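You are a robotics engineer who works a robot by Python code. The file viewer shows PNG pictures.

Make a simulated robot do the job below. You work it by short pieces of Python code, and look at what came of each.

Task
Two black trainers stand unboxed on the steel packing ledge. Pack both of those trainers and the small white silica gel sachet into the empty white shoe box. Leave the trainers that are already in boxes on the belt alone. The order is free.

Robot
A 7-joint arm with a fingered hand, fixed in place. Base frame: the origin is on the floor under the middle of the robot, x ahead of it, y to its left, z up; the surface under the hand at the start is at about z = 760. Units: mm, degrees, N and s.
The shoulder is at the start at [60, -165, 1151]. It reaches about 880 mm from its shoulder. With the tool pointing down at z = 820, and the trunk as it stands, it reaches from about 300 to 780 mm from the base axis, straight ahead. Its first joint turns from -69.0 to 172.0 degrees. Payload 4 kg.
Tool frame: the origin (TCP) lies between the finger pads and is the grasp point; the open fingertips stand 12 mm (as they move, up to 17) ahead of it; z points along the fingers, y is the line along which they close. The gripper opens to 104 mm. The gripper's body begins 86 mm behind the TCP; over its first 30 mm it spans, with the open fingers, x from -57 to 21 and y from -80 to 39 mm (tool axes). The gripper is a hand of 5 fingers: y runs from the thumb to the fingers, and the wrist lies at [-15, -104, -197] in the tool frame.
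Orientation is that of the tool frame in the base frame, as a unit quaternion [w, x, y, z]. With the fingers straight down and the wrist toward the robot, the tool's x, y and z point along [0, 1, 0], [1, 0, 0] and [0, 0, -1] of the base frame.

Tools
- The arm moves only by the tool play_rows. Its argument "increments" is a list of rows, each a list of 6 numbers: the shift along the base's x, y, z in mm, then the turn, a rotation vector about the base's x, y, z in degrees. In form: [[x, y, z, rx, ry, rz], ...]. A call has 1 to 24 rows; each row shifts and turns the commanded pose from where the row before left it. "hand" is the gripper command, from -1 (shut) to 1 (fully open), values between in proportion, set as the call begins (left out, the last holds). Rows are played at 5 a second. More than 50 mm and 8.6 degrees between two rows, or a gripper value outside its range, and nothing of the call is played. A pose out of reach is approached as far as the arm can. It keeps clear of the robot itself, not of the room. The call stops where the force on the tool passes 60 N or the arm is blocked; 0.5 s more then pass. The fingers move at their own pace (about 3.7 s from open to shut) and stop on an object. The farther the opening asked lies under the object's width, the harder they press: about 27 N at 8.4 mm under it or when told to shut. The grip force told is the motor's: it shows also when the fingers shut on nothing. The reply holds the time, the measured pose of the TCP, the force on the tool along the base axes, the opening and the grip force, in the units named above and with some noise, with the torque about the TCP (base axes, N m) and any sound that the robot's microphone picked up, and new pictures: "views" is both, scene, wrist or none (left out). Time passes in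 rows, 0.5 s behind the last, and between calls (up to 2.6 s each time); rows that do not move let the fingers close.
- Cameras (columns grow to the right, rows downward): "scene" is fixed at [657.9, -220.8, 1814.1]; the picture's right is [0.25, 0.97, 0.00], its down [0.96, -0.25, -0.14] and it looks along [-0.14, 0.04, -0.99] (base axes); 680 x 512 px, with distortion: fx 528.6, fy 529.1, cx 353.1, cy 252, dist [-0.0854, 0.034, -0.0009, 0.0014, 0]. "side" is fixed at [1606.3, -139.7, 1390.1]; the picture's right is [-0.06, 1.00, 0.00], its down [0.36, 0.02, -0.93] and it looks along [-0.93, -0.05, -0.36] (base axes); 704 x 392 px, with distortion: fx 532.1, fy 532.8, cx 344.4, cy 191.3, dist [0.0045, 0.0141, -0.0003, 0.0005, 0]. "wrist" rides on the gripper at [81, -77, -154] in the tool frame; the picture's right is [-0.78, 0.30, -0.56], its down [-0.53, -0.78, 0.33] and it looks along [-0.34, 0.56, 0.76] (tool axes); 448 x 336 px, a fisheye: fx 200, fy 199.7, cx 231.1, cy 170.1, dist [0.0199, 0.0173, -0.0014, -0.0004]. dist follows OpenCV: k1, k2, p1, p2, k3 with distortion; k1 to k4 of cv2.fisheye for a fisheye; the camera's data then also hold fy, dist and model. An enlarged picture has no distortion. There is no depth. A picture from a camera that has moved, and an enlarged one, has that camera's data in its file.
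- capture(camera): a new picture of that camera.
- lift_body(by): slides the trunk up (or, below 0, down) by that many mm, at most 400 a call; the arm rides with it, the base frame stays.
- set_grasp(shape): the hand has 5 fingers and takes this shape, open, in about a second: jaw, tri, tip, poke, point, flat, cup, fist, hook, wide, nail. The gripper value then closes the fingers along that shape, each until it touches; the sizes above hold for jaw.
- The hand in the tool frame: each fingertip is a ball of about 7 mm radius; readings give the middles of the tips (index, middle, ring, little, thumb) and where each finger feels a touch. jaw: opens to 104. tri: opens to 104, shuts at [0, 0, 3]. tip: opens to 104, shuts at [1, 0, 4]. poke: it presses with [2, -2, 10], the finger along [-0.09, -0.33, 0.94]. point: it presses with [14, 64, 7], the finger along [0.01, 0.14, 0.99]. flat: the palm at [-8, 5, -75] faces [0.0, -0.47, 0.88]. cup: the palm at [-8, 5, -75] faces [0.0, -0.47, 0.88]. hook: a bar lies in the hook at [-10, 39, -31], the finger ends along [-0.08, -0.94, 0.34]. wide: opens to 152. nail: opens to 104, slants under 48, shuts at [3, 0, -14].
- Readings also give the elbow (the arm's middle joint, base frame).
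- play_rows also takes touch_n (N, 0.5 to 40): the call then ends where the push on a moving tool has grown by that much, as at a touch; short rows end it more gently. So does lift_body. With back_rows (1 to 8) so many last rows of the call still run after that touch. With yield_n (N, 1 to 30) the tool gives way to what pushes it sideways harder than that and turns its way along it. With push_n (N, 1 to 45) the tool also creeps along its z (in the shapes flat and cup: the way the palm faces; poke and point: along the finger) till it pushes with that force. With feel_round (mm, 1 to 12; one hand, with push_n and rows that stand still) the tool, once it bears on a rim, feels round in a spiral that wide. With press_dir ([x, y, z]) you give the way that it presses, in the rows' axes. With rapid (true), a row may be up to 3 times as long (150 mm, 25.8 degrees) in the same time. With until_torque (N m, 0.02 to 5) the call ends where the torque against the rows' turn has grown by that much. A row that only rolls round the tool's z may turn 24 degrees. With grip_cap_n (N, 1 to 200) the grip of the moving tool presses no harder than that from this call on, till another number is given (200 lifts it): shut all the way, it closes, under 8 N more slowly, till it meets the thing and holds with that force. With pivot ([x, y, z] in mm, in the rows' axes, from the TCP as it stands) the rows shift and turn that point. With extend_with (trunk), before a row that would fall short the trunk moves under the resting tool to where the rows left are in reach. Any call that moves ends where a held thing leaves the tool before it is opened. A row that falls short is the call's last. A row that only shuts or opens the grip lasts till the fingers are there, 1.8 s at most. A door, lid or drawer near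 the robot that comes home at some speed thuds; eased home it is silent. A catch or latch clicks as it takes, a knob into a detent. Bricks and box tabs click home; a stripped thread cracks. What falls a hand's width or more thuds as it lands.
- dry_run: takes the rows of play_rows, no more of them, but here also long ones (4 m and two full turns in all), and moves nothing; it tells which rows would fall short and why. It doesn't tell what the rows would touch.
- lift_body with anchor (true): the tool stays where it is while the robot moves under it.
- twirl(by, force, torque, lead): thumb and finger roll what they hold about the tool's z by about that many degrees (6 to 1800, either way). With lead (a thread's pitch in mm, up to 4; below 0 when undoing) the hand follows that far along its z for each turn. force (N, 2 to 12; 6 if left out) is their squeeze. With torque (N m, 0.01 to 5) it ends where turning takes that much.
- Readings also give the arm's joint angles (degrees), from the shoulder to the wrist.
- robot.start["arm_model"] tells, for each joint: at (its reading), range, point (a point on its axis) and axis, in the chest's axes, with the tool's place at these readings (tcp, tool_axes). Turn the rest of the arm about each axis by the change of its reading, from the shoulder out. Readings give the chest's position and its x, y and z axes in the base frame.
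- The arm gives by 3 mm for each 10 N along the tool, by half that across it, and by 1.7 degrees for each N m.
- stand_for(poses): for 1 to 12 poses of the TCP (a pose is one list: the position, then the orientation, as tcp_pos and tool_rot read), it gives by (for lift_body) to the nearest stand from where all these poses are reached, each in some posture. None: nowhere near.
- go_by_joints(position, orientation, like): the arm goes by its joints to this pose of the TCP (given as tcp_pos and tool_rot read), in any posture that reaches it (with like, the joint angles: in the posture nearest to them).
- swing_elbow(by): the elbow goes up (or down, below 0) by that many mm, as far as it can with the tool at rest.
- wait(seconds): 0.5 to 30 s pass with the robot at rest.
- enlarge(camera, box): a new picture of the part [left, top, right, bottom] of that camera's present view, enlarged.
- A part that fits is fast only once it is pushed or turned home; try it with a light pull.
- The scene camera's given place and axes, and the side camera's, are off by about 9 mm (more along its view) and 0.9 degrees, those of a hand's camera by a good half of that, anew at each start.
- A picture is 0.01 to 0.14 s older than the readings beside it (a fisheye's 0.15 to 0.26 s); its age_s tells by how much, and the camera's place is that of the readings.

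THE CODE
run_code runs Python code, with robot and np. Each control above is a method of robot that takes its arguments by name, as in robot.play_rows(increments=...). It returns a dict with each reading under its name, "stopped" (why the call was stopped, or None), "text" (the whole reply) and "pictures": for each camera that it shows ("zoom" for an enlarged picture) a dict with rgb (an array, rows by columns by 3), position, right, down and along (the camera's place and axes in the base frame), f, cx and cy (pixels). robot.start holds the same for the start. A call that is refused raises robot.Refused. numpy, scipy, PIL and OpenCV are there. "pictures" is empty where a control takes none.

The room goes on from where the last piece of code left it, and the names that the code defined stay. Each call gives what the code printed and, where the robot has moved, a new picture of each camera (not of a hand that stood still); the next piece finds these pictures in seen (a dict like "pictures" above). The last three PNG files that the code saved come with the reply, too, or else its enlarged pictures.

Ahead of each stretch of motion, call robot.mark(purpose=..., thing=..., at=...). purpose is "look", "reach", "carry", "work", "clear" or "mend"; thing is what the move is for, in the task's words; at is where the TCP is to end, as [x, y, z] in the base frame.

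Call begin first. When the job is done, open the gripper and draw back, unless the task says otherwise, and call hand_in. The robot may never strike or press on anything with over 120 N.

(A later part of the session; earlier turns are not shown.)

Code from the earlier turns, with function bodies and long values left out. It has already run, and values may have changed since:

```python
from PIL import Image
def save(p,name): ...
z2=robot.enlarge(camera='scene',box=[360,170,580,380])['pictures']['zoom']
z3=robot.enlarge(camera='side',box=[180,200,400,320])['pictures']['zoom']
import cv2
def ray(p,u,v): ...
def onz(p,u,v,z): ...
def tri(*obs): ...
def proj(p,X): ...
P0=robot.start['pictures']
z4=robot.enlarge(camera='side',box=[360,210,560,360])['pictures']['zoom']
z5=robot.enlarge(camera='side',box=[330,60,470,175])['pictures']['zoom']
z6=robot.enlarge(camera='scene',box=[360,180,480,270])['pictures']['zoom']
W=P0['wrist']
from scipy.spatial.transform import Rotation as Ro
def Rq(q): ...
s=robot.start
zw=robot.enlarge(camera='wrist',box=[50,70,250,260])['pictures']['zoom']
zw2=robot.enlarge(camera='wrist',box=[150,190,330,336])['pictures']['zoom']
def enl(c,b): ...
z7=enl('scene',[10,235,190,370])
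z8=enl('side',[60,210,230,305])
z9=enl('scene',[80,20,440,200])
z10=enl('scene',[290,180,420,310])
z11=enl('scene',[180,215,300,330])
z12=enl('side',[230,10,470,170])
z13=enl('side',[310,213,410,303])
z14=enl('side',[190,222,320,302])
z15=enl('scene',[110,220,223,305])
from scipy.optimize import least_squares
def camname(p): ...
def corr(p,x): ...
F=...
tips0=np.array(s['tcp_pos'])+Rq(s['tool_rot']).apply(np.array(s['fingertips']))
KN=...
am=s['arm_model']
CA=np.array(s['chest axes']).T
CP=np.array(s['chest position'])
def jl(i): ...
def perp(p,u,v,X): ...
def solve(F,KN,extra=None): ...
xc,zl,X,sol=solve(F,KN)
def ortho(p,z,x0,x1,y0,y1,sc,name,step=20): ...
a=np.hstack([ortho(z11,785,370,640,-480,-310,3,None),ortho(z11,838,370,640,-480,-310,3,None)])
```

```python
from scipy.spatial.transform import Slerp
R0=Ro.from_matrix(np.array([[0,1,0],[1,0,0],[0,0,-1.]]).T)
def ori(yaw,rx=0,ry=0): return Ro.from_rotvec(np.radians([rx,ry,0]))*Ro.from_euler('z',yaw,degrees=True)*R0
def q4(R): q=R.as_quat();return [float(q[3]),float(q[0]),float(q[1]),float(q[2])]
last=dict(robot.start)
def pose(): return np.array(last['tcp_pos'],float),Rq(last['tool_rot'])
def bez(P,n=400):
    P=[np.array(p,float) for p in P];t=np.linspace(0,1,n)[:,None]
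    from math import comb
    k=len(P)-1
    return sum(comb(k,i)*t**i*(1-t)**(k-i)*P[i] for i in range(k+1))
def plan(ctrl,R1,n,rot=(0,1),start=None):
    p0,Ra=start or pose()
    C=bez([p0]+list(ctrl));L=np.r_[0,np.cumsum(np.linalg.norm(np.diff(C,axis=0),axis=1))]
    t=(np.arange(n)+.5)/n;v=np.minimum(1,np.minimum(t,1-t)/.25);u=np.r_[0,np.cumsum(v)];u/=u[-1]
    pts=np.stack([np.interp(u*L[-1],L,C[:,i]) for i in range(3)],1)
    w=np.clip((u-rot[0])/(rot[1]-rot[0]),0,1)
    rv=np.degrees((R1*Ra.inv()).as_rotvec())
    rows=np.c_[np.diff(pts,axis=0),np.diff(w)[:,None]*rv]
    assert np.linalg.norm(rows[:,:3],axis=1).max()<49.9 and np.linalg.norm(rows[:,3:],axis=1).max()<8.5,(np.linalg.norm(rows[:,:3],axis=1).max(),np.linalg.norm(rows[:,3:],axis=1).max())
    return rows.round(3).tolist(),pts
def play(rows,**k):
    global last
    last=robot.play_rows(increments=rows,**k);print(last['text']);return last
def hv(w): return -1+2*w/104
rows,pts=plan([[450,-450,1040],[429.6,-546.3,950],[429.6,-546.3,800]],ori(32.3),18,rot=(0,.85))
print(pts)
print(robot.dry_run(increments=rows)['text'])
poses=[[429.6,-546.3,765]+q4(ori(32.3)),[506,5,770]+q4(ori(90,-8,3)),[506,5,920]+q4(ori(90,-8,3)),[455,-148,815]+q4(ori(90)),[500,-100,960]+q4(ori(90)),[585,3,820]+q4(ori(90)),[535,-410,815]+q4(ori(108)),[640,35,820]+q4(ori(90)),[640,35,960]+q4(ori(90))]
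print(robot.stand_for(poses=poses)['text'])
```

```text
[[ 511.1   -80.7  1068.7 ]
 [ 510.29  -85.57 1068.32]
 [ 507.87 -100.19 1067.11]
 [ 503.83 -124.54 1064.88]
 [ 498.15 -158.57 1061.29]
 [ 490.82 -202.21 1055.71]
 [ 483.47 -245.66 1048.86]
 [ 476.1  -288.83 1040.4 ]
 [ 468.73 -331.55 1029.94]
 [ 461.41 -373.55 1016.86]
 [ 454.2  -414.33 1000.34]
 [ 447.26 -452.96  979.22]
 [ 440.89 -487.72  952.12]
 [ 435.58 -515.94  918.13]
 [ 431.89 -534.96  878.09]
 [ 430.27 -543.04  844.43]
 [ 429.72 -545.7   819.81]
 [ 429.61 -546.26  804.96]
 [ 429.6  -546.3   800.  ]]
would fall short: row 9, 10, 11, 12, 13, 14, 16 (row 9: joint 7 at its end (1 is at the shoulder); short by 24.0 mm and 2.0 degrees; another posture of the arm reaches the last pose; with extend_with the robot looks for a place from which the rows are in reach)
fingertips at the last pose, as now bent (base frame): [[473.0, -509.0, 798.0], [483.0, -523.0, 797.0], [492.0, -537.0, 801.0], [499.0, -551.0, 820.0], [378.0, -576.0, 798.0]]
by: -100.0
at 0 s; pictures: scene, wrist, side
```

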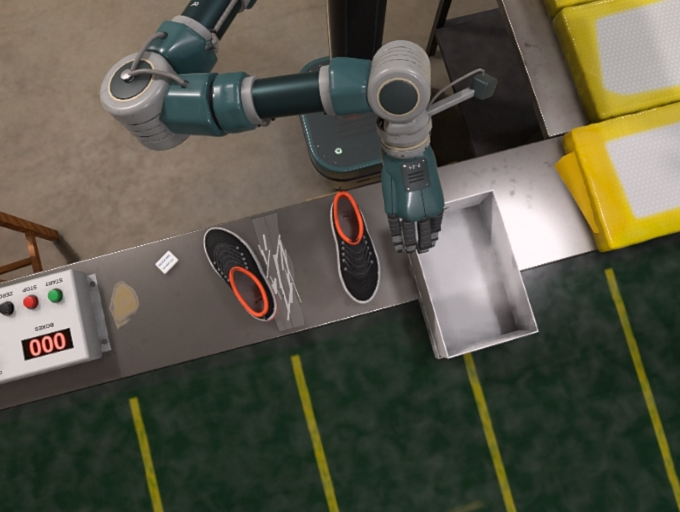

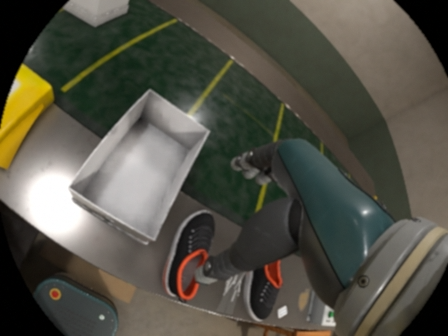

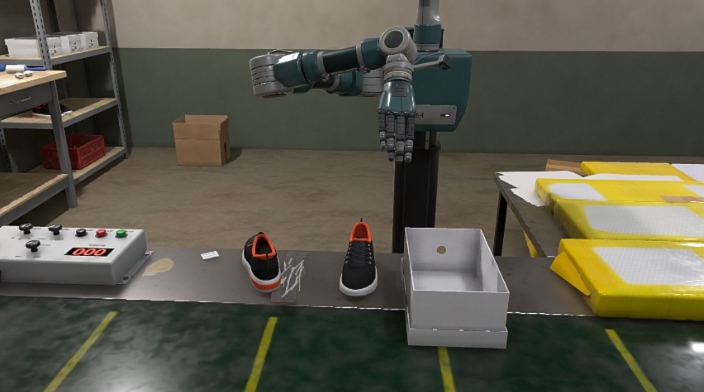

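```python
AT=np.array(am['at']);RG=np.array(am['range']);PT=np.array(am['point']);AX=np.array(am['axis']);AX/=np.linalg.norm(AX,axis=1)[:,None]
T0=np.array(am['tcp']);TA=np.array(am['tool_axes']).T
def rod(a,t):
    K=np.array([[0,-a[2],a[1]],[a[2],0,-a[0]],[-a[1],a[0],0]]);return np.eye(3)+np.sin(t)*K+(1-np.cos(t))*K@K
def fk(q,dz=0):
    R=CA.copy();t=CP+[0,0,dz];ps=[];ax=[]
    for i in range(7):
        ps.append(R@PT[i]+t);ax.append(R@AX[i])
        Ri=rod(AX[i],np.radians(q[i]-AT[i]));t=t+R@(PT[i]-Ri@PT[i]);R=R@Ri
    return R@T0+t,R@TA,np.array(ps),np.array(ax)
def ik(p,R,q,dz=0,it=60,center=True):
    q=np.array(q,float);Rm=R.as_matrix();mid=RG.mean(1);half=(RG[:,1]-RG[:,0])/2
    for k in range(it):
        x,M,ps,ax=fk(q,dz)
        e=np.r_[(np.array(p)-x)/300,Ro.from_matrix(Rm@M.T).as_rotvec()]
        J=np.r_[np.cross(ax,x-ps).T/300,ax.T]
        Ji=J.T@np.linalg.inv(J@J.T+1e-4*np.eye(6));dq=Ji@e
        if center and k<it-6:
            mg=half-np.abs(q-mid);wt=np.exp(-(mg-mg.min())/8);g=-np.sign(q-mid)*wt
            dq+=(np.eye(7)-Ji@J)@g*0.15
        q+=np.degrees(dq)*min(1,.4/max(1e-9,np.abs(dq).max()))
    x,M,ps,ax=fk(q,dz)
    return q,float(np.linalg.norm(x-p)),float((half-np.abs(q-mid)).min()),ps[3]
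qA=AT.copy();qB=AT.copy();qB[4]+=180;qB[5]*=-1;qB[6]+=180
tests={'sach32':([429.6,-546.3,765],ori(32.3)),'sach-58':([429.6,-546.3,765],ori(-57.7)),
'sp90':([506,5,770],ori(90,-8,3)),'sp0':([520,0,770],ori(0,0,20)),'sp-90':([720,20,770],ori(-90)),
'L90':([455,-148,815],ori(90)),'Lup90':([500,-100,960],ori(90)),'Lp90':([585,3,820],ori(90)),'R108':([535,-410,815],ori(108)),'Rup':([535,-410,950],ori(100)),'Rp90':([640,35,820],ori(90)),'Rpup':([640,35,960],ori(90)),
'L-90':([455,-193,815],ori(-90)),'Lp-90':([585,35,820],ori(-90)),'Lpup-90':([585,35,950],ori(-90)),'R-72':([520,-365,815],ori(-72)),'Rp-90':([640,35,820],ori(-90))}
for dz in (0,-100):
  print('dz',dz)
  for n,(p,R) in tests.items():
    o=''
    for q0 in (qA,qB):
        q,e,m,el=ik(p,R,q0,dz);o+=f' | {q.round()} e{e:.0f} m{m:.0f} elz{el[2]:.0f}'
    print(n,o)
```

```text
dz 0
sach32  | [  56.   86.  -89.   69.  -35.   43. -261.] e0 m-89 elz1126 | [ 37.  85. -68.  69. 142. -44. -80.] e0 m22 elz1120
sach-58  | [  63.   87.  -95.   97. -141.   53.  -84.] e0 m23 elz1133 | [ 42.  87. -73.  97.  39. -54.  95.] e0 m47 elz1128
sp90  | [  67.   31.  -85.   86.  -88.   60. -220.] e0 m-48 elz1034 | [ 68.  31. -87.  86.  92. -59. -40.] e0 m54 elz1037
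sp0  | [  78.   26. -102.   93. -119.   69. -104.] e0 m45 elz1084 | [ 76.  27. -98.  93.  59. -71.  74.] e0 m44 elz1071
sp-90  | [  75.  -23.  -96.    0. -126.   92.  -62.] e68 m-2 elz1069 | [ 75. -23. -95.   0.  52. -92. 118.] e68 m-2 elz1069
L90  | [  50.   58.  -62.  103.  -80.   65. -237.] e0 m-65 elz1035 | [ 62.  61. -78. 103. 105. -58. -59.] e0 m41 elz1068
Lup90  | [  61.   45.  -48.  100.  -82.   85. -222.] e0 m-50 elz1043 | [ 85.  53. -82. 100. 114. -68. -48.] e0 m44 elz1134
Lp90  | [  63.   26.  -67.   71.  -86.   68. -235.] e0 m-63 elz1018 | [ 71.  28. -81.  71. 104. -61. -56.] e0 m51 elz1054
R108  | [  65.   49.  -60.   37.  -76.  103. -301.] e0 m-129 elz1058 | [  78.   50.  -99.   37.  131.  -94. -125.] e0 m21 elz1101
Rup  | [  71.   55.  -50.   50.  -77.  111. -280.] e0 m-108 elz1094 | [  98.   58. -106.   50.  134.  -97. -108.] e0 m18 elz1172
Rp90  | [  68.   13.  -66.   49.  -85.   71. -244.] e0 m-72 elz1033 | [ 74.  15. -81.  49. 109. -64. -66.] e0 m38 elz1061
Rpup  | [  77.   15.  -60.   56.  -86.   82. -234.] e0 m-62 elz1089 | [ 87.  18. -83.  56. 114. -72. -56.] e0 m41 elz1138
L-90  | [  97.   35. -125.  110. -104.   95.  -14.] e0 m20 elz1177 | [  91.   38. -117.  110.   72. -101.  165.] e0 m7 elz1149
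Lp-90  | [  89.   -8. -119.   53.  -91.   99.  -30.] e0 m15 elz1138 | [  89.   -8. -119.   53.   89.  -99.  150.] e0 m15 elz1138
Lpup-90  | [ 108.   -8. -124.   59.  -75.  101.  -33.] e0 m14 elz1244 | [ 108.   -8. -125.   59.  106. -101.  147.] e0 m14 elz1244
R-72  | [  88.   61. -111.  102. -130.   85.  -58.] e0 m30 elz1137 | [  86.   61. -108.  102.   50.  -86.  121.] e0 m29 elz1131
Rp-90  | [  79.  -17. -103.   23. -113.  101.  -49.] e0 m6 elz1088 | [  79.  -17. -102.   23.   67. -101.  131.] e0 m6 elz1088
dz -100
sach32  | [  91.   93. -106.   77.  -52.   54. -245.] e0 m-73 elz1046 | [ 78.  93. -94.  77. 129. -53. -66.] e0 m35 elz1050
sach-58  | [  62.   94.  -79.  105. -131.   64.  -96.] e0 m33 elz1057 | [ 61.  94. -78. 105.  49. -64.  84.] e0 m39 elz1058
sp90  | [  71.   32.  -75.   92.  -88.   72. -214.] e0 m-42 elz958 | [ 81.  33. -89.  92. 101. -63. -35.] e0 m52 elz1003
sp0  | [  92.   28. -103.   99. -107.   73. -104.] e0 m42 elz1057 | [  91.   28. -102.   99.   73.  -74.   75.] e0 m41 elz1055
sp-90  | [  83.  -26.  -97.   -4. -122.   97.  -69.] e52 m-6 elz1014 | [ 83. -26. -96.  -4.  58. -97. 111.] e52 m-6 elz1014
L90  | [  54.   58.  -51.  108.  -78.   77. -229.] e0 m-57 elz949 | [ 76.  64. -80. 108. 112. -65. -53.] e0 m36 elz1014
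Lup90  | [  67.   38.  -36.   97.  -81.  101. -215.] e0 m-43 elz959 | [ 98.  51. -83.  97. 122. -75. -44.] e0 m40 elz1085
Lp90  | [  70.   26.  -61.   76.  -86.   78. -227.] e0 m-55 elz951 | [ 82.  30. -83.  76. 110. -66. -50.] e0 m49 elz1011
R108  | [  70.   52.  -54.   46.  -78.  112. -291.] e0 m-119 elz988 | [  94.   54. -108.   46.  135.  -99. -118.] e0 m16 elz1059
Rup  | [  82.   52.  -47.   47.  -80.  122. -274.] e0 m-102 elz1036 | [ 112.   55. -114.   47.  139. -105. -104.] e0 m10 elz1121
Rp90  | [  74.   15.  -62.   55.  -86.   78. -236.] e0 m-64 elz971 | [ 83.  18. -83.  55. 112. -69. -58.] e0 m41 elz1015
Rpup  | [  86.   12.  -56.   52.  -85.   90. -230.] e0 m-58 elz1040 | [ 97.  16. -84.  52. 120. -79. -54.] e0 m36 elz1097
L-90  | [ 115.   36. -128.  115.  -92.   97.  -18.] e0 m18 elz1160 | [ 114.   36. -127.  115.   88.  -97.  162.] e0 m10 elz1158
Lp-90  | [ 104.   -8. -123.   59.  -78.  101.  -32.] e0 m14 elz1121 | [ 104.   -8. -124.   59.  102. -100.  148.] e0 m15 elz1122
Lpup-90  | [ 120.  -10. -128.   56.  -65.  105.  -41.] e0 m10 elz1205 | [ 120.  -10. -128.   56.  115. -105.  139.] e0 m10 elz1205
R-72  | [ 105.   63. -116.  106. -120.   92.  -63.] e0 m23 elz1088 | [ 105.   63. -116.  106.   59.  -92.  117.] e0 m23 elz1087
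Rp-90  | [  96.  -14. -120.   35.  -87.  104.  -47.] e0 m9 elz1075 | [  96.  -14. -120.   35.   93. -104.  133.] e0 m9 elz1075
at 0 s; pictures: none, as the robot has not moved
```

```python
def chain(ps):
    p,R=pose();rows=[]
    for p1,R1 in ps:
        rows.append(list(np.array(p1)-p)+list(np.degrees((R1*R.inv()).as_rotvec())));p,R=np.array(p1,float),R1
    return np.round(rows,2).tolist()
seq=[([440,-500,930],ori(-57.7)),([429.6,-546.3,760],ori(-57.7)),([429.6,-546.3,920],ori(-57.7)),([515,0,930],ori(0,0,25)),([512,0,775],ori(0,0,30)),([515,0,930],ori(0,0,25)),
([530,-410,900],ori(-72)),([530,-410,815],ori(-72)),([530,-410,950],ori(-72)),([634,35,950],ori(-90)),([634,35,818],ori(-90)),([634,35,910],ori(-90)),([460,-148,900],ori(-90)),([460,-148,815],ori(-90)),([460,-148,950],ori(-90)),([592,3,950],ori(-90)),([592,3,818],ori(-90))]
print(robot.dry_run(increments=chain(seq))['text'])
seq2=[([440,-500,930],ori(-147.7)),([429.6,-546.3,760],ori(-147.7))]
print(robot.dry_run(increments=chain(seq2))['text'])
print(ik([429.6,-546.3,760],ori(-147.7),qA))
def onx(p,u,v,x):
    o,d=ray(p,u,v);return o+d*(x-o[0])/d[0]
c13=corr(z13,xc);c14=corr(z14,xc)
print('toe bottom',onx(c13,335,361,611),'toe sole top',onx(c13,335,332,610))
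print('heel bottom',onx(c14,410,346,595),'heel sole top',onx(c14,410,283,596))
print('L collar back top',onx(c13,358,39,400),'front',onx(c13,354,111,502),'tongue',onx(c13,354,97,500),'side low',onx(c13,313,118,475),onx(c13,395,120,475))
zz=enl('side',[335,212,385,250]);zy=enl('side',[236,226,290,262]);zx=enl('wrist',[155,205,235,305])
save(zz,'a.png');save(zy,'b.png');save(zx,'c.png')
```

```text
every row is in reach
fingertips at the last pose, as now bent (base frame): [[596.0, -53.0, 816.0], [579.0, -54.0, 815.0], [562.0, -54.0, 819.0], [547.0, -52.0, 838.0], [590.0, 64.0, 816.0]]
every row is in reach
fingertips at the last pose, as now bent (base frame): [[382.0, -581.0, 758.0], [372.0, -567.0, 757.0], [363.0, -553.0, 761.0], [356.0, -539.0, 780.0], [477.0, -513.0, 758.0]]
(array([  81.21,   62.03, -114.4 ,   63.8 ,  -97.61,   91.71,  -27.78]), 1.9691137908567693e-13, 23.28615110586803, array([ 232.42, -455.95, 1116.4 ]))
toe bottom [ 611.   -174.83  770.39] toe sole top [ 610.   -174.97  786.2 ]
heel bottom [ 595.   -370.96  762.25] heel sole top [ 596.   -369.    795.18]
L collar back top [ 400.   -169.93  849.61] front [ 502.   -169.34  853.97] tongue [ 500.   -169.47  861.1 ] side low [ 475.   -191.97  836.15] [ 475.   -147.95  836.11]
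at 0 s; pictures: scene, wrist, side, a.png, b.png, c.png
```

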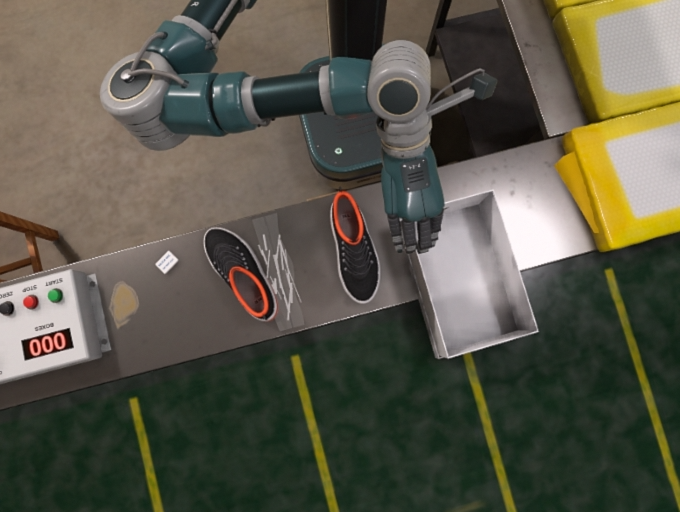

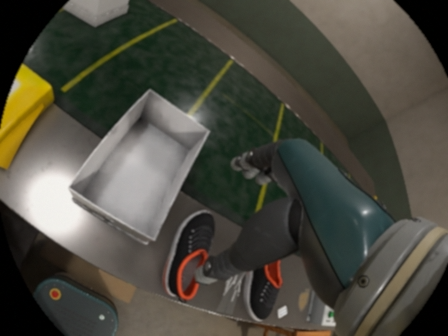

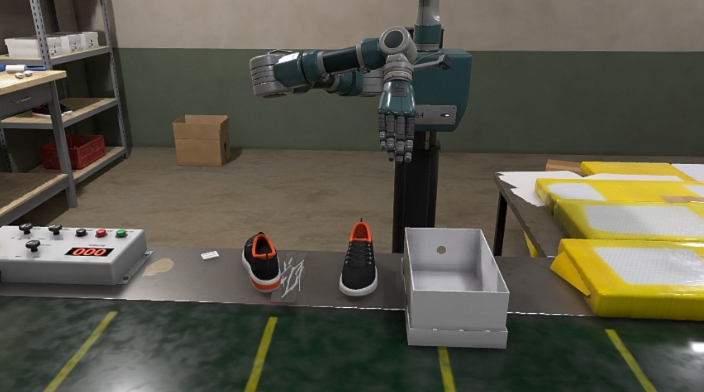

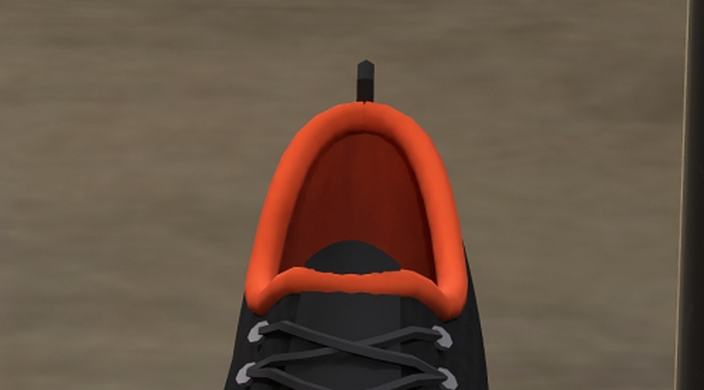

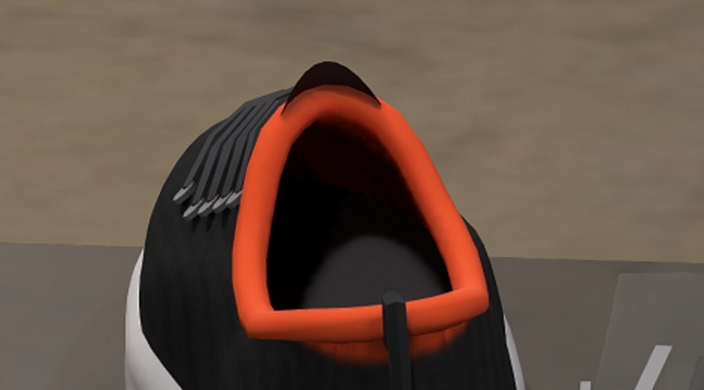

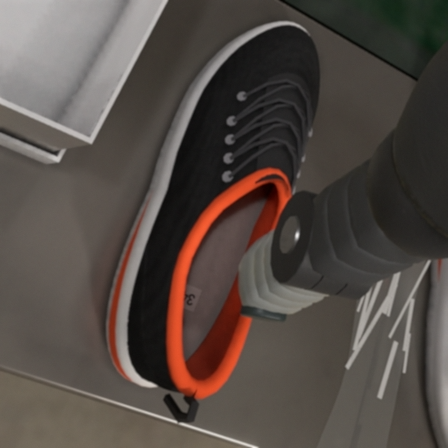

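```python
robot.mark(purpose='reach',thing='silica gel sachet',at=[429.6,-546.3,763])
rows,pts=plan([[450,-450,1050],[429.6,-546.3,970],[428,-547.3,795]],ori(-57.7),18,rot=(0,.85))
t=robot.dry_run(increments=rows)['text'];print(t)
assert t.startswith('every')
last=robot.set_grasp(shape='nail');print(last['text'])
rows,pts=plan([[450,-450,1050],[429.6,-546.3,970],[428,-547.3,795]],ori(-57.7),18,rot=(0,.85))
play(rows,hand=hv(48))
def tipsw(): p,R=pose();return p+R.apply(np.array(last['fingertips']))
print(tipsw())
y1=enl('side',[150,195,270,270]);y2=enl('scene',[100,200,230,310]);y3=enl('wrist',[150,140,300,290])
save(y1,'a.png');save(y2,'b.png');save(y3,'c.png')
```

```text
every row is in reach
fingertips at the last pose, as now bent (base frame): [[462.0, -592.0, 793.0], [448.0, -602.0, 792.0], [434.0, -611.0, 796.0], [420.0, -617.0, 815.0], [395.0, -496.0, 793.0]]
time_s: 0.9
tcp_pos: [511.1, -80.4, 1068.7]
tool_rot: [-0.002, 0.708, 0.707, 0.0]
force: [-0.1, 0.9, -0.4]
ft_torque: [-0.01, -0.02, -0.01]
grip_width: 103.0
grasp_force: 0.0
shape: nail
fingertips: [[1.0, 57.8, 3.3], [-9.0, -2.8, -42.8], [-24.6, -7.1, -49.9], [-35.7, -8.6, -54.2], [-0.6, -58.3, 2.5]]
joint angles: [97.7, 44.6, -77.1, 119.1, -111.9, 92.7, -108.4]
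elbow: [312.2, -389.4, 1193.0]
trunk travel left (down, up): [-646.0, 264.0]
chest position: [3.1, -2.0, 1151.5]
chest axes: [[1.0, 0.0001, -0.0025], [-0.0001, 1.0, 0.0024], [0.0025, -0.0024, 1.0]]
time_s: 5.5
tcp_pos: [426.0, -544.5, 794.1]
tool_rot: [0.002, 0.96, 0.279, -0.003]
force: [-0.3, -0.4, -0.4]
ft_torque: [0.01, -0.02, 0.02]
grip_width: 48.4
grasp_force: 0.0
shape: nail
fingertips: [[1.9, 31.4, -12.2], [-8.5, -4.3, -47.2], [-24.7, -6.5, -55.0], [-35.3, -7.5, -62.2], [0.8, -32.1, -14.1]]
joint angles: [64.7, 90.2, -92.5, 101.9, -139.0, 57.5, -87.2]
elbow: [79.3, -505.7, 1144.0]
joints allow a turn about the tool's z of: [290.0, -40.0]
trunk travel left (down, up): [-646.0, 264.0]
chest position: [0.7, -3.9, 1151.9]
chest axes: [[1.0, 0.0, -0.0012], [0.0, 1.0, 0.0043], [0.0012, -0.0043, 1.0]]
[[ 444.49 -569.92  806.35]
 [ 416.74 -545.17  841.35]
 [ 401.92 -551.95  849.25]
 [ 392.47 -556.74  856.52]
 [ 409.54 -516.89  808.12]]
at 6 s; pictures: scene, wrist, side, a.png, b.png, c.png
```

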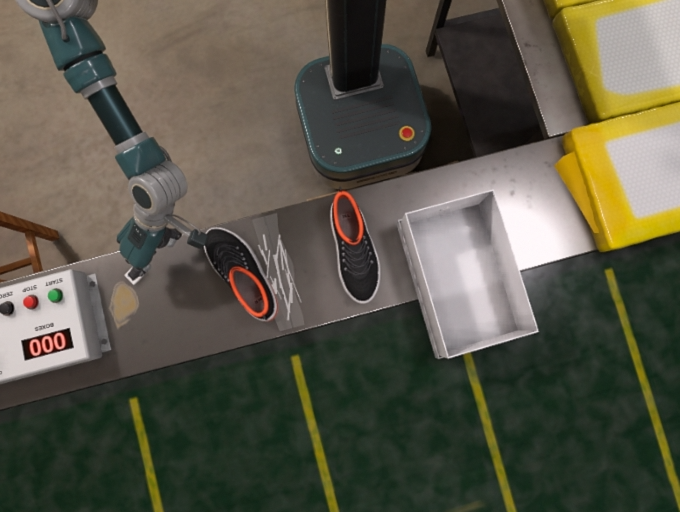

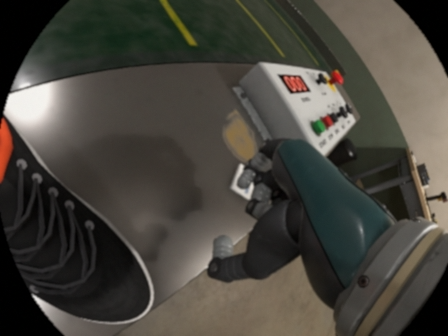

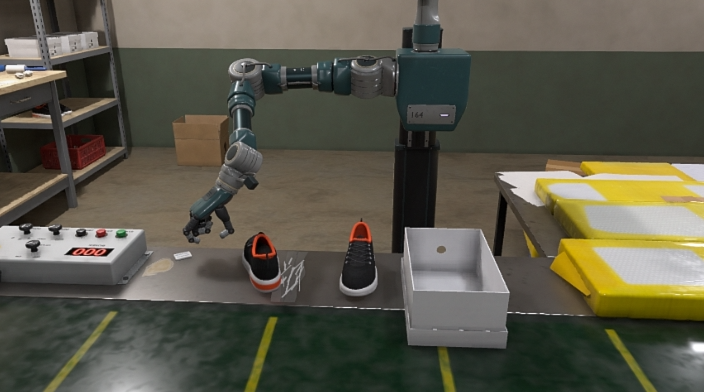

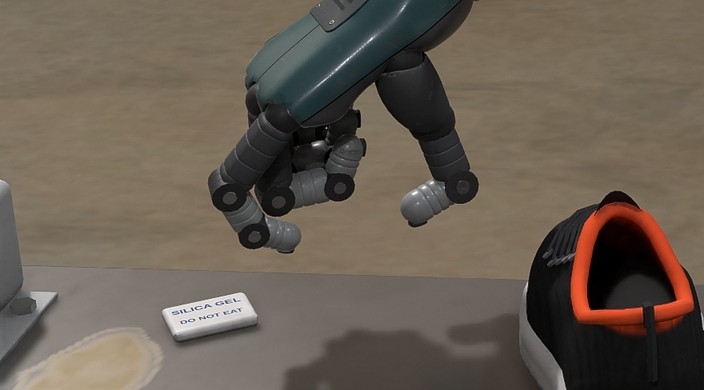

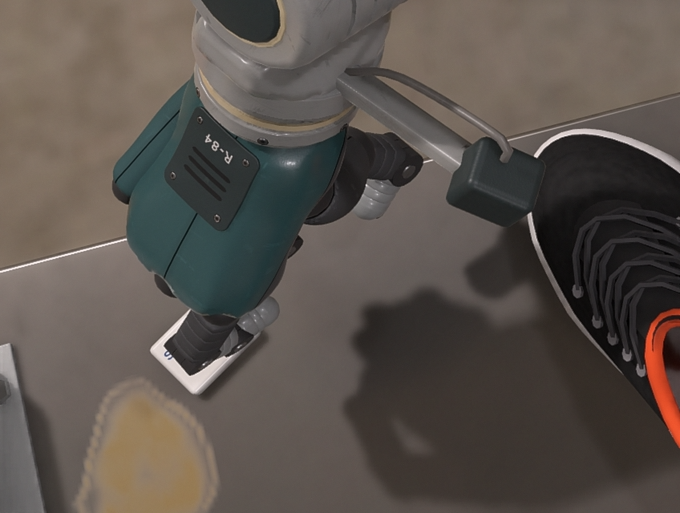

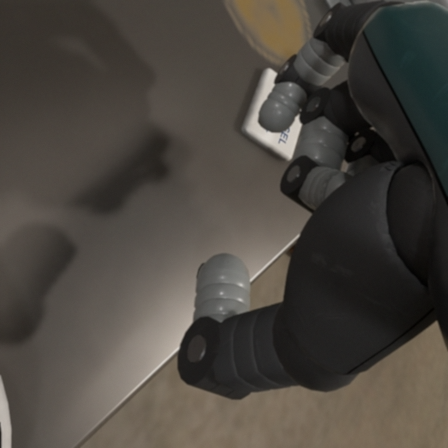

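```python
tw=tipsw()
c1,c2,c3=corr(y1,xc),corr(y2,xc),corr(y3,xc)
print('pred tips side',proj(c1,tw[[0,4]]),'scene',proj(c2,tw[[0,4]]),'wrist',proj(c3,tw[[0,4]]))
print('index',tri((c1,287,237),(c2,267,308),(c3,276,115)),'thumb',tri((c1,415,208),(c2,368,207),(c3,224,275)))
for uv in [(161,307),(242,291),(259,316),(176,333)]: print('side',onz(c1,*uv,765))
for uv in [(149,349),(196,396)]: print('scene',onz(c2,*uv,765))
for uv in [(243,131),(267,67),(293,160)]: print('wrist',onz(c3,*uv,765))
now=robot.capture(camera='scene')['pictures']['scene']
d=np.abs(now['rgb'].astype(int)-P0['scene']['rgb'].astype(int)).clip(0,85).astype(np.uint8)*3
Image.fromarray(d).save('a.png')
y4=enl('side',[130,215,248,280]);save(y4,'b.png')
y5=enl('wrist',[205,145,285,225]);save(y5,'c.png')
```

```text
pred tips side [[284.88 245.13]
 [416.16 212.12]] scene [[270.8  324.15]
 [375.17 212.32]] wrist [[274.16 107.64]
 [226.25 271.5 ]]
index (array([ 439.8, -569.4,  807.7]), [1.0, 2.1, 2.4]) thumb (array([ 407.8, -517.7,  808.6]), [0.7, 1.8, 2.4])
side [ 431.27 -638.9   765.  ]
side [ 412.73 -605.53  765.  ]
side [ 437.83 -588.87  765.  ]
side [ 456.79 -622.43  765.  ]
scene [ 432.73 -637.88  765.  ]
scene [ 458.31 -622.15  765.  ]
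wrist [ 439.96 -583.7   765.  ]
wrist [ 460.83 -617.39  765.  ]
wrist [ 415.06 -601.83  765.  ]
at 6 s; pictures: a.png, b.png, c.png
```

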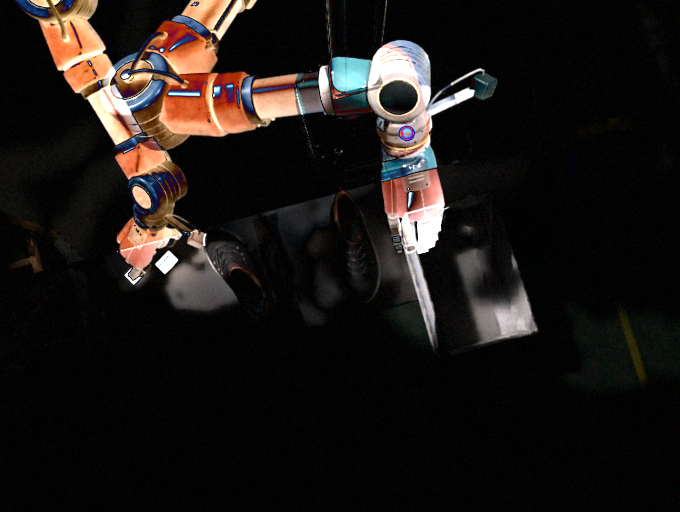

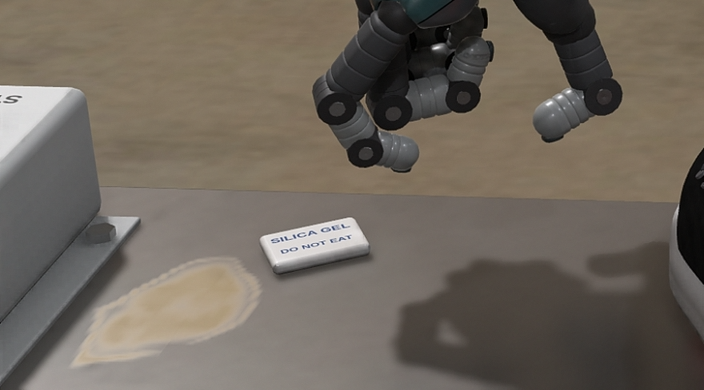

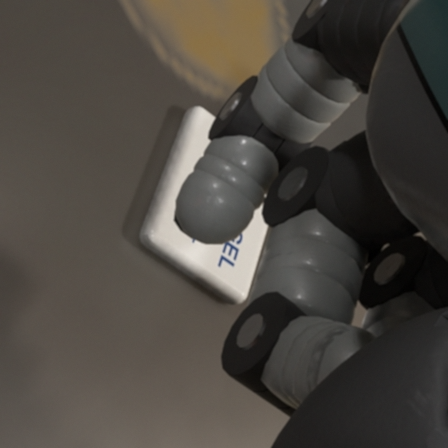

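```python
robot.mark(purpose='reach',thing='silica gel sachet',at=[437,-613,755])
rows,pts=plan([[436,-607,794],[437,-613,765]],ori(-57.7),6)
play(rows)
tw=tipsw();print(tw)
y6=enl('side',[125,218,243,283]);y7=enl('scene',[80,225,193,310]);y8=enl('wrist',[185,150,295,290])
print(proj(corr(y6,xc),tw[[0,4]]),proj(corr(y7,xc),tw[[0,4]]),proj(corr(y8,xc),tw[[0,4]]))
save(y6,'a.png');save(y7,'b.png');save(y8,'c.png')
```

```text
time_s: 7.1
tcp_pos: [437.2, -614.7, 766.2]
tool_rot: [-0.002, 0.96, 0.279, 0.003]
force: [0.4, 0.2, -0.4]
ft_torque: [0.01, 0.02, -0.02]
grip_width: 48.4
grasp_force: 0.1
shape: nail
fingertips: [[1.9, 31.4, -12.2], [-8.5, -4.3, -47.2], [-24.7, -6.5, -55.0], [-35.3, -7.5, -62.2], [0.8, -32.1, -14.1]]
joint angles: [61.6, 87.0, -92.9, 85.6, -133.6, 45.1, -95.4]
elbow: [96.0, -503.1, 1132.1]
joints allow a turn about the tool's z of: [110.0, -30.0]
trunk travel left (down, up): [-646.0, 264.0]
chest position: [0.9, -4.2, 1151.9]
chest axes: [[1.0, 0.0, -0.0013], [0.0, 1.0, 0.0046], [0.0013, -0.0046, 1.0]]
[[ 455.58 -640.26  778.34]
 [ 427.5  -615.89  813.35]
 [ 412.61 -622.75  821.04]
 [ 403.09 -627.63  828.17]
 [ 420.6  -587.25  780.37]]
[[260.15 214.59]
 [413.86 174.77]] [[259.71 360.9 ]
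 [388.19 223.12]] [[229.06  82.61]
 [176.74 261.96]]
at 7 s; pictures: scene, wrist, side, a.png, b.png, c.png
```

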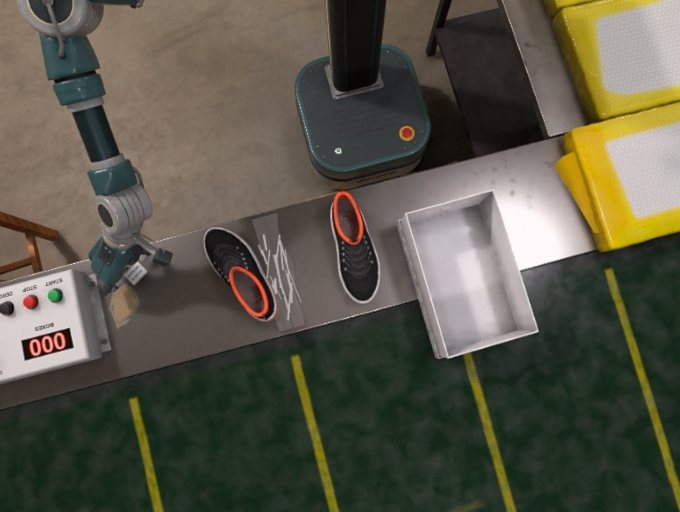

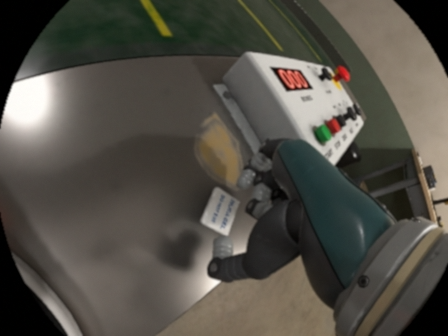

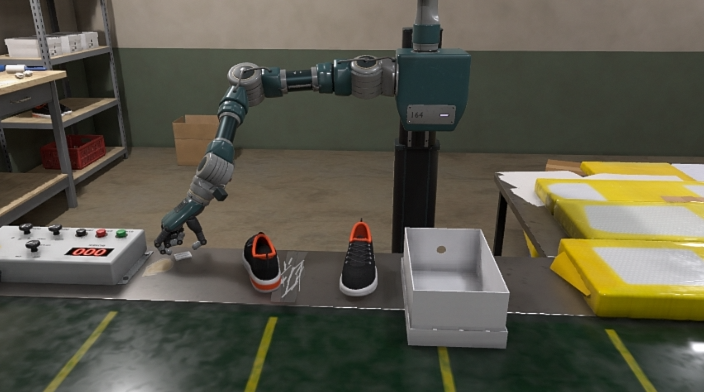

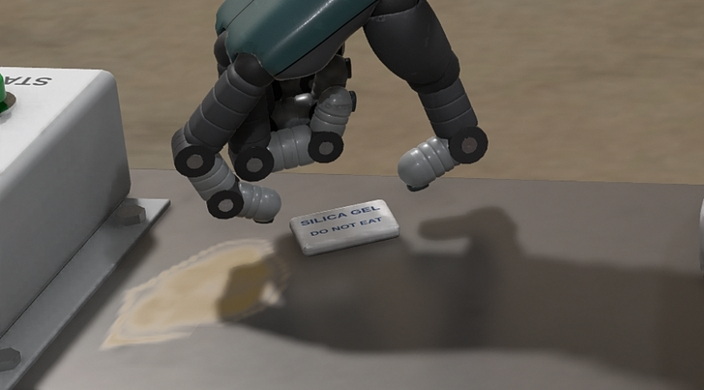

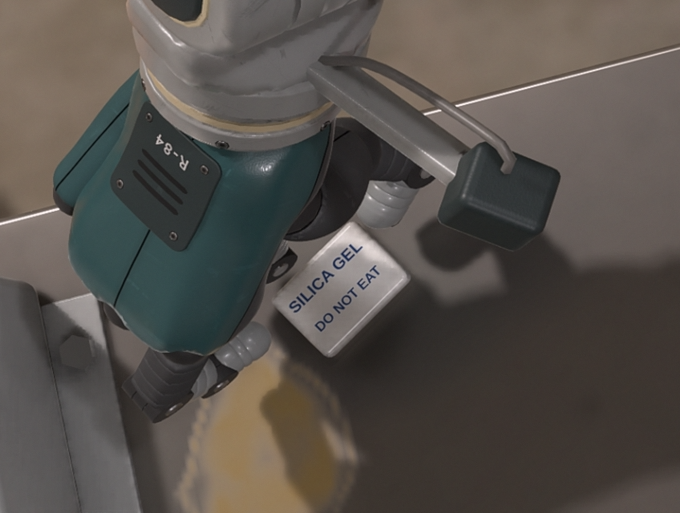

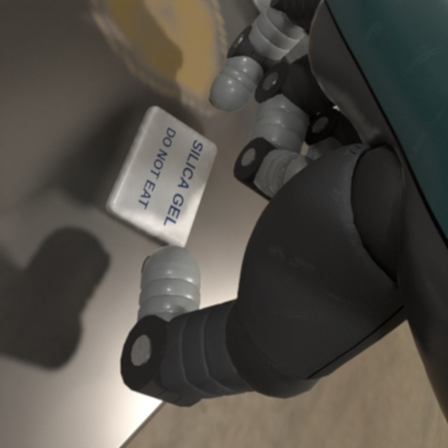

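```python
c6,c7,c8=corr(y6,xc),corr(y7,xc),corr(y8,xc)
O={'idx':[(c6,263,205),(c7,251,340),(c8,228,92)],'th':[(c6,414,170),(c7,378,206),(c8,171,274)],'sach':[(c6,344,223),(c7,341,291),(c8,162,177)],
'DIP':[(c6,226,205),(c7,222,386),(c8,239,42)],'PIP':[(c6,193,162),(c7,172,411),(c8,283,-8)],'IP':[(c6,469,145),(c7,424,173),(c8,141,349)]}
p,R=pose();T={}
for n,o in O.items():
    T[n]=tri(*o[:2])[0];print(n,tri(*o[:2]),tri(*o),R.inv().apply(T[n]-p))
print('offset',T['sach']-(T['idx']+T['th'])/2, tri(*O['sach'])[0]-(tri(*O['idx'])[0]+tri(*O['th'])[0])/2)
```

```text
idx (array([ 447.8, -641.8,  778.6]), [0.2, 0.2]) (array([ 450.4, -640.1,  779.1]), [1.1, 2.7, 3.5]) [ -5.49  28.53 -12.5 ]
th (array([ 413.5, -589.8,  778.9]), [0.1, 0.1]) (array([ 415.8, -588. ,  779.1]), [1.3, 2.8, 3.8]) [ -6.58 -33.75 -12.67]
sach (array([ 436.3, -613.4,  765.1]), [0.0, 0.0]) (array([ 438.1, -611.2,  764.7]), [2.0, 2.7, 4.5]) [-0.07 -1.58  1.1 ]
DIP (array([ 462.1, -651.3,  785.8]), [0.1, 0.1]) (array([ 464.2, -649.9,  786. ]), [0.9, 2.3, 3.0]) [  1.54  44.2  -19.69]
PIP (array([ 470.4, -658.9,  809.3]), [0.3, 0.3]) (array([ 471.6, -657.9,  808.2]), [1.6, 2.0, 3.4]) [  4.63  55.02 -43.19]
IP (array([ 408.6, -567.8,  789. ]), [1.0, 1.0]) (array([ 410.6, -565.9,  789.2]), [0.6, 3.2, 3.6]) [  1.15 -54.97 -22.67]
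offset [  5.65   2.4  -13.65] [  5.     2.85 -14.4 ]
at 7 s; pictures: none, as the robot has not moved
```

```python
play([[3.5,1.8,-4,0,0,0],[1.7,0.9,-4.5,0,0,0]],touch_n=4)
play([[0]*6]*5,push_n=3)
```

```text
time_s: 7.9
tcp_pos: [441.4, -611.1, 756.5]
tool_rot: [-0.002, 0.96, 0.28, 0.002]
force: [-0.2, 0.0, -0.6]
ft_torque: [-0.02, 0.03, -0.01]
grip_width: 48.4
grasp_force: 0.0
shape: nail
fingertips: [[1.9, 31.4, -12.2], [-8.5, -4.3, -47.2], [-24.7, -6.5, -55.0], [-35.3, -7.5, -62.2], [0.8, -32.1, -14.1]]
joint angles: [60.9, 85.3, -93.1, 84.3, -134.4, 44.8, -94.2]
elbow: [100.9, -502.2, 1129.1]
joints allow a turn about the tool's z of: [110.0, -30.0]
trunk travel left (down, up): [-646.0, 264.0]
chest position: [1.1, -4.2, 1151.9]
chest axes: [[1.0, 0.0, -0.0015], [0.0, 1.0, 0.0045], [0.0015, -0.0045, 1.0]]
time_s: 9.1
tcp_pos: [442.9, -611.4, 754.7]
tool_rot: [0.0, 0.961, 0.278, 0.003]
force: [0.0, 0.7, 3.5]
mean force: [0.06, -0.06, 1.19]
ft_torque: [0.0, -0.02, 0.01]
grip_width: 48.1
grasp_force: 0.1
shape: nail
fingertips: [[1.8, 31.5, -13.9], [-8.5, -4.3, -47.2], [-24.7, -6.5, -55.0], [-35.3, -7.5, -62.2], [0.8, -32.1, -14.1]]
touch: [[4.5, 28.0, -6.5], -, -, -, [-2.8, -26.6, -6.0]]
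joint angles: [60.6, 84.9, -93.2, 83.6, -134.6, 44.2, -93.7]
elbow: [103.7, -499.5, 1126.7]
joints allow a turn about the tool's z of: [110.0, -30.0]
trunk travel left (down, up): [-646.0, 264.0]
chest position: [0.5, -3.6, 1152.0]
chest axes: [[1.0, -0.0001, -0.0009], [0.0001, 1.0, 0.004], [0.0009, -0.004, 1.0]]
at 9 s; pictures: scene, wrist, side
```

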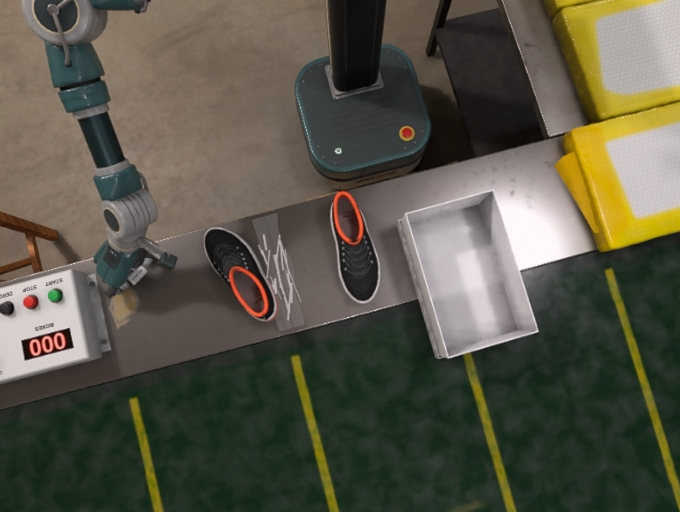

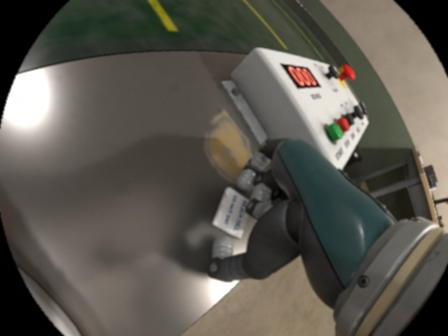

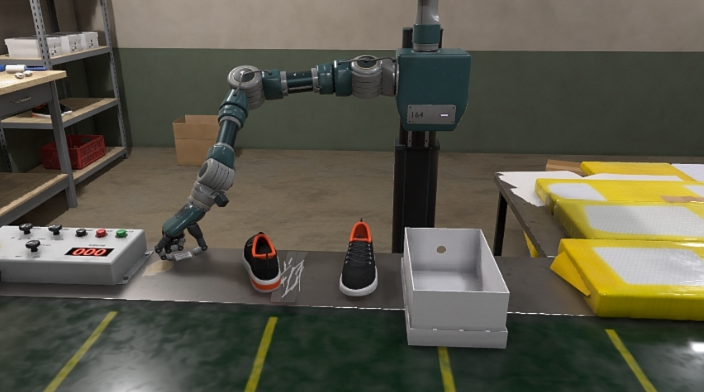

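```python
play([[0]*6]*4,hand=-1,grip_cap_n=5,push_n=3)
y6=enl('side',[125,218,243,283]);y7=enl('scene',[80,225,193,310]);y8=enl('wrist',[185,150,295,290])
save(y6,'a.png');save(y7,'b.png');save(y8,'c.png')
```

```text
time_s: 10.9
tcp_pos: [443.3, -611.9, 752.1]
tool_rot: [-0.002, 0.96, 0.279, 0.002]
force: [0.8, -0.1, 2.7]
mean force: [0.06, 0.04, 2.02]
ft_torque: [0.06, 0.01, 0.01]
grip_width: 35.2
grasp_force: 5.2
shape: nail
fingertips: [[1.9, 24.2, -14.4], [-8.5, -2.3, -55.6], [-24.9, -6.9, -63.0], [-36.6, -7.3, -68.3], [2.3, -24.8, -14.9]]
touch: [[2.8, 18.3, -12.5], -, -, -, [0.2, -19.8, -11.5]]
joint angles: [60.5, 84.8, -93.3, 83.5, -134.6, 44.1, -93.7]
elbow: [101.9, -501.0, 1123.8]
joints allow a turn about the tool's z of: [110.0, -30.0]
trunk travel left (down, up): [-646.0, 264.0]
chest position: [0.7, -3.9, 1151.9]
chest axes: [[1.0, -0.0001, -0.0011], [0.0001, 1.0, 0.0042], [0.0011, -0.0042, 1.0]]
at 11 s; pictures: scene, wrist, side, a.png, b.png, c.png
```

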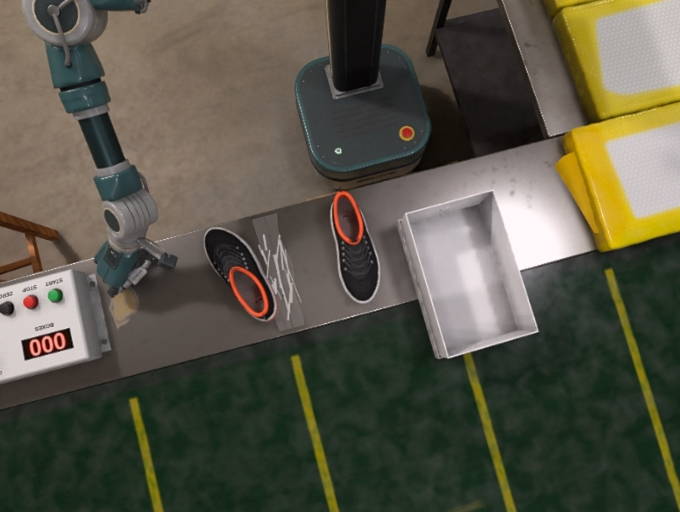

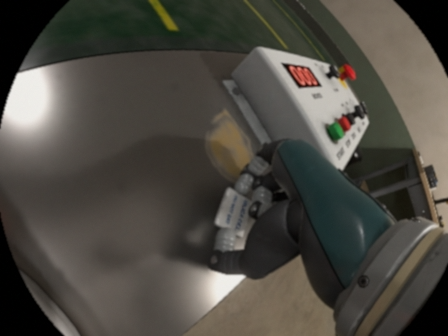

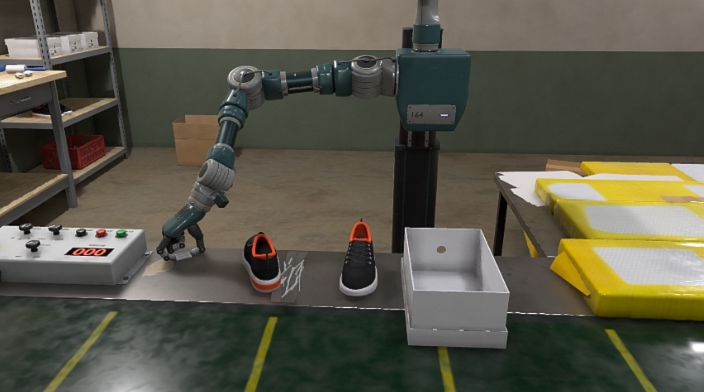

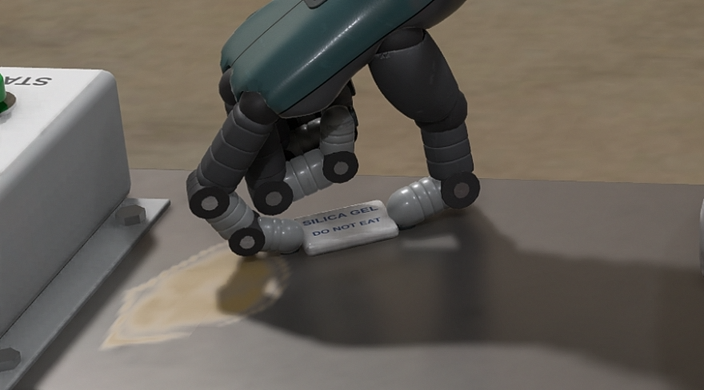

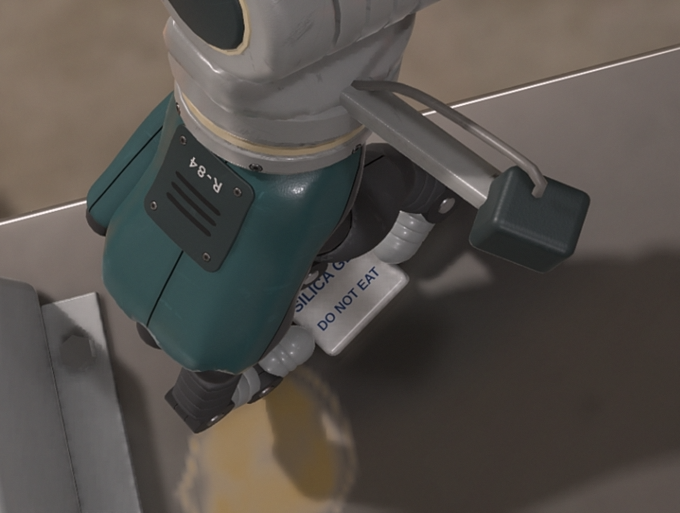

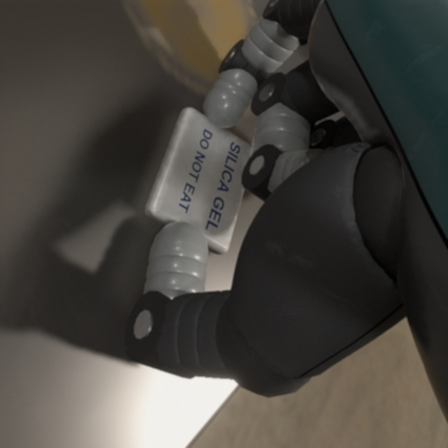

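```python
def ontool(pic,u,v,x):
    p,R=pose();o,d=ray(corr(pic,xc),u,v);o=R.inv().apply(o-p);d=R.inv().apply(d);return o+d*(x-o[0])/d[0]
for n,uv,x in [('DIP',(247,242),1),('PIP',(209,202),4),('IP',(461,189),1),('mPIP',(271,199),-12),('MCP',(257,103),0),('tMCP',(442,112),-5),('tbase',(402,45),-5)]: print(n,ontool(y6,*uv,x))
ax7=np.array([0,.605,.796]);e2=np.array([0,.796,-.605])
ring=[list(np.array([-15,-104,-197])+ax7*l+30*(np.cos(a)*np.array([1,0,0])+np.sin(a)*e2))+[4] for l in (50,70,90) for a in np.linspace(0,2*np.pi,12,endpoint=False)]
body=ring+[[86,-85,-165,24],[10,26,-88,14],[-15,28,-90,14],[-46,18,-92,12],[8,-10,-105,15],[-44,-15,-108,14],[0,-30,-90,20]]
HN=np.array([[2,30,-14.4,7],[2,46,-18,9],[3,57,-40,11],[2,-30,-15,7],[0,-54,-19,10],[2,-48,-55,15],[-12,22,-34,10],[-29,18,-36,10],[-46,12,-42,10]]+body)
BX=(481,747.5,-65.5,102.3,873.5)
def clear(H,p,R):
    Q=np.array(p)+R.apply(H[:,:3]);r=H[:,3];up=np.maximum(0,Q[:,2]-BX[4]);out=[]
    for dd in (Q[:,0]-BX[0],BX[1]-Q[:,0],Q[:,1]-BX[2],BX[3]-Q[:,1]):
        c=np.where(up>0,np.where(dd>0,np.hypot(dd,up),up),dd)-r;out.append(c.min())
    return np.array(out+[(Q[:,2]-r).min()-763])
for yaw in (-60,-70,-80):
  for lean in (15,22):
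    for tilt in (0,6):
        R=Ro.from_euler('z',yaw,degrees=True)*R0*Ro.from_rotvec(np.radians([0,lean,0]))*Ro.from_rotvec(np.radians([tilt,0,0]))
        p=np.array([719,24,769])-R.apply([2,0,-11])
        q,e,m,el=ik(p,R,qA)
        print(yaw,lean,tilt,p,clear(HN,p,R),q.round(),round(e),round(m),el.round())
```

```text
DIP [  1.    37.95 -18.26]
PIP [  4.    50.78 -41.11]
IP [  1.   -50.22 -20.17]
mPIP [-12.    24.31 -28.66]
MCP [  0.    26.6  -77.83]
tMCP [ -5.   -47.28 -54.19]
tbase [ -5.   -34.17 -87.85]
-60 15 0 [719.79  24.46 757.86] [125.56  -5.34  25.87  19.48   2.28] [  75.   -5. -106.   38. -130.   72.  -56.] 0 18 [ 384. -114. 1057.]
-60 15 6 [719.2   25.45 757.92] [132.29  -8.07  21.3   25.24  -0.92] [  75.   -2. -103.   40. -127.   69.  -59.] 0 21 [ 386. -131. 1059.]
-60 22 0 [720.96  25.13 758.05] [112.34  -2.39  24.17  22.79   2.15] [  76.   -1. -110.   47. -133.   68.  -44.] 0 22 [ 388. -140. 1063.]
-60 22 6 [720.37  26.12 758.11] [117.72  -5.74  17.68  25.99  -1.  ] [  76.    2. -107.   49. -130.   65.  -48.] 0 25 [ 390. -158. 1065.]
-70 15 0 [719.86  24.31 757.86] [132.78   4.15  22.7    9.02   2.28] [  72.  -13. -102.   23. -131.   75.  -55.] 0 10 [ 370.  -69. 1048.]
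-70 15 6 [719.45  25.39 757.92] [137.58   1.73  20.69  20.49  -0.92] [  74.   -8. -100.   30. -127.   73.  -55.] 0 15 [ 380.  -98. 1054.]
-70 22 0 [721.13  24.78 758.05] [117.11   6.23  21.54   7.47   2.15] [  74.   -7. -107.   37. -132.   74.  -42.] 0 16 [ 381. -106. 1053.]
-70 22 6 [720.72  25.85 758.11] [120.88   4.26  19.77  21.    -1.  ] [  75.   -2. -105.   42. -129.   70.  -43.] 0 21 [ 386. -131. 1059.]
-80 15 0 [719.9   24.16 757.86] [141.31  13.3   21.23  -2.04   2.28] [  71.  -18.  -99.   13. -132.   79.  -51.] 14 5 [ 359.  -38. 1046.]
-80 15 6 [719.69  25.29 757.92] [143.53  11.98  18.83  12.16  -0.92] [  71.  -20.  -97.    5. -127.   72.  -58.] 3 3 [ 355.  -27. 1050.]
-80 22 0 [721.23  24.39 758.05] [125.05  14.09  20.64   0.1    2.15] [  71.  -16. -103.   19. -133.   76.  -43.] 0 7 [ 363.  -52. 1042.]
-80 22 6 [721.01  25.52 758.11] [126.04  12.22  18.36  12.67  -1.  ] [  73.   -9. -103.   31. -129.   75.  -40.] 0 14 [ 378.  -95. 1051.]
at 11 s; pictures: none, as the robot has not moved
```

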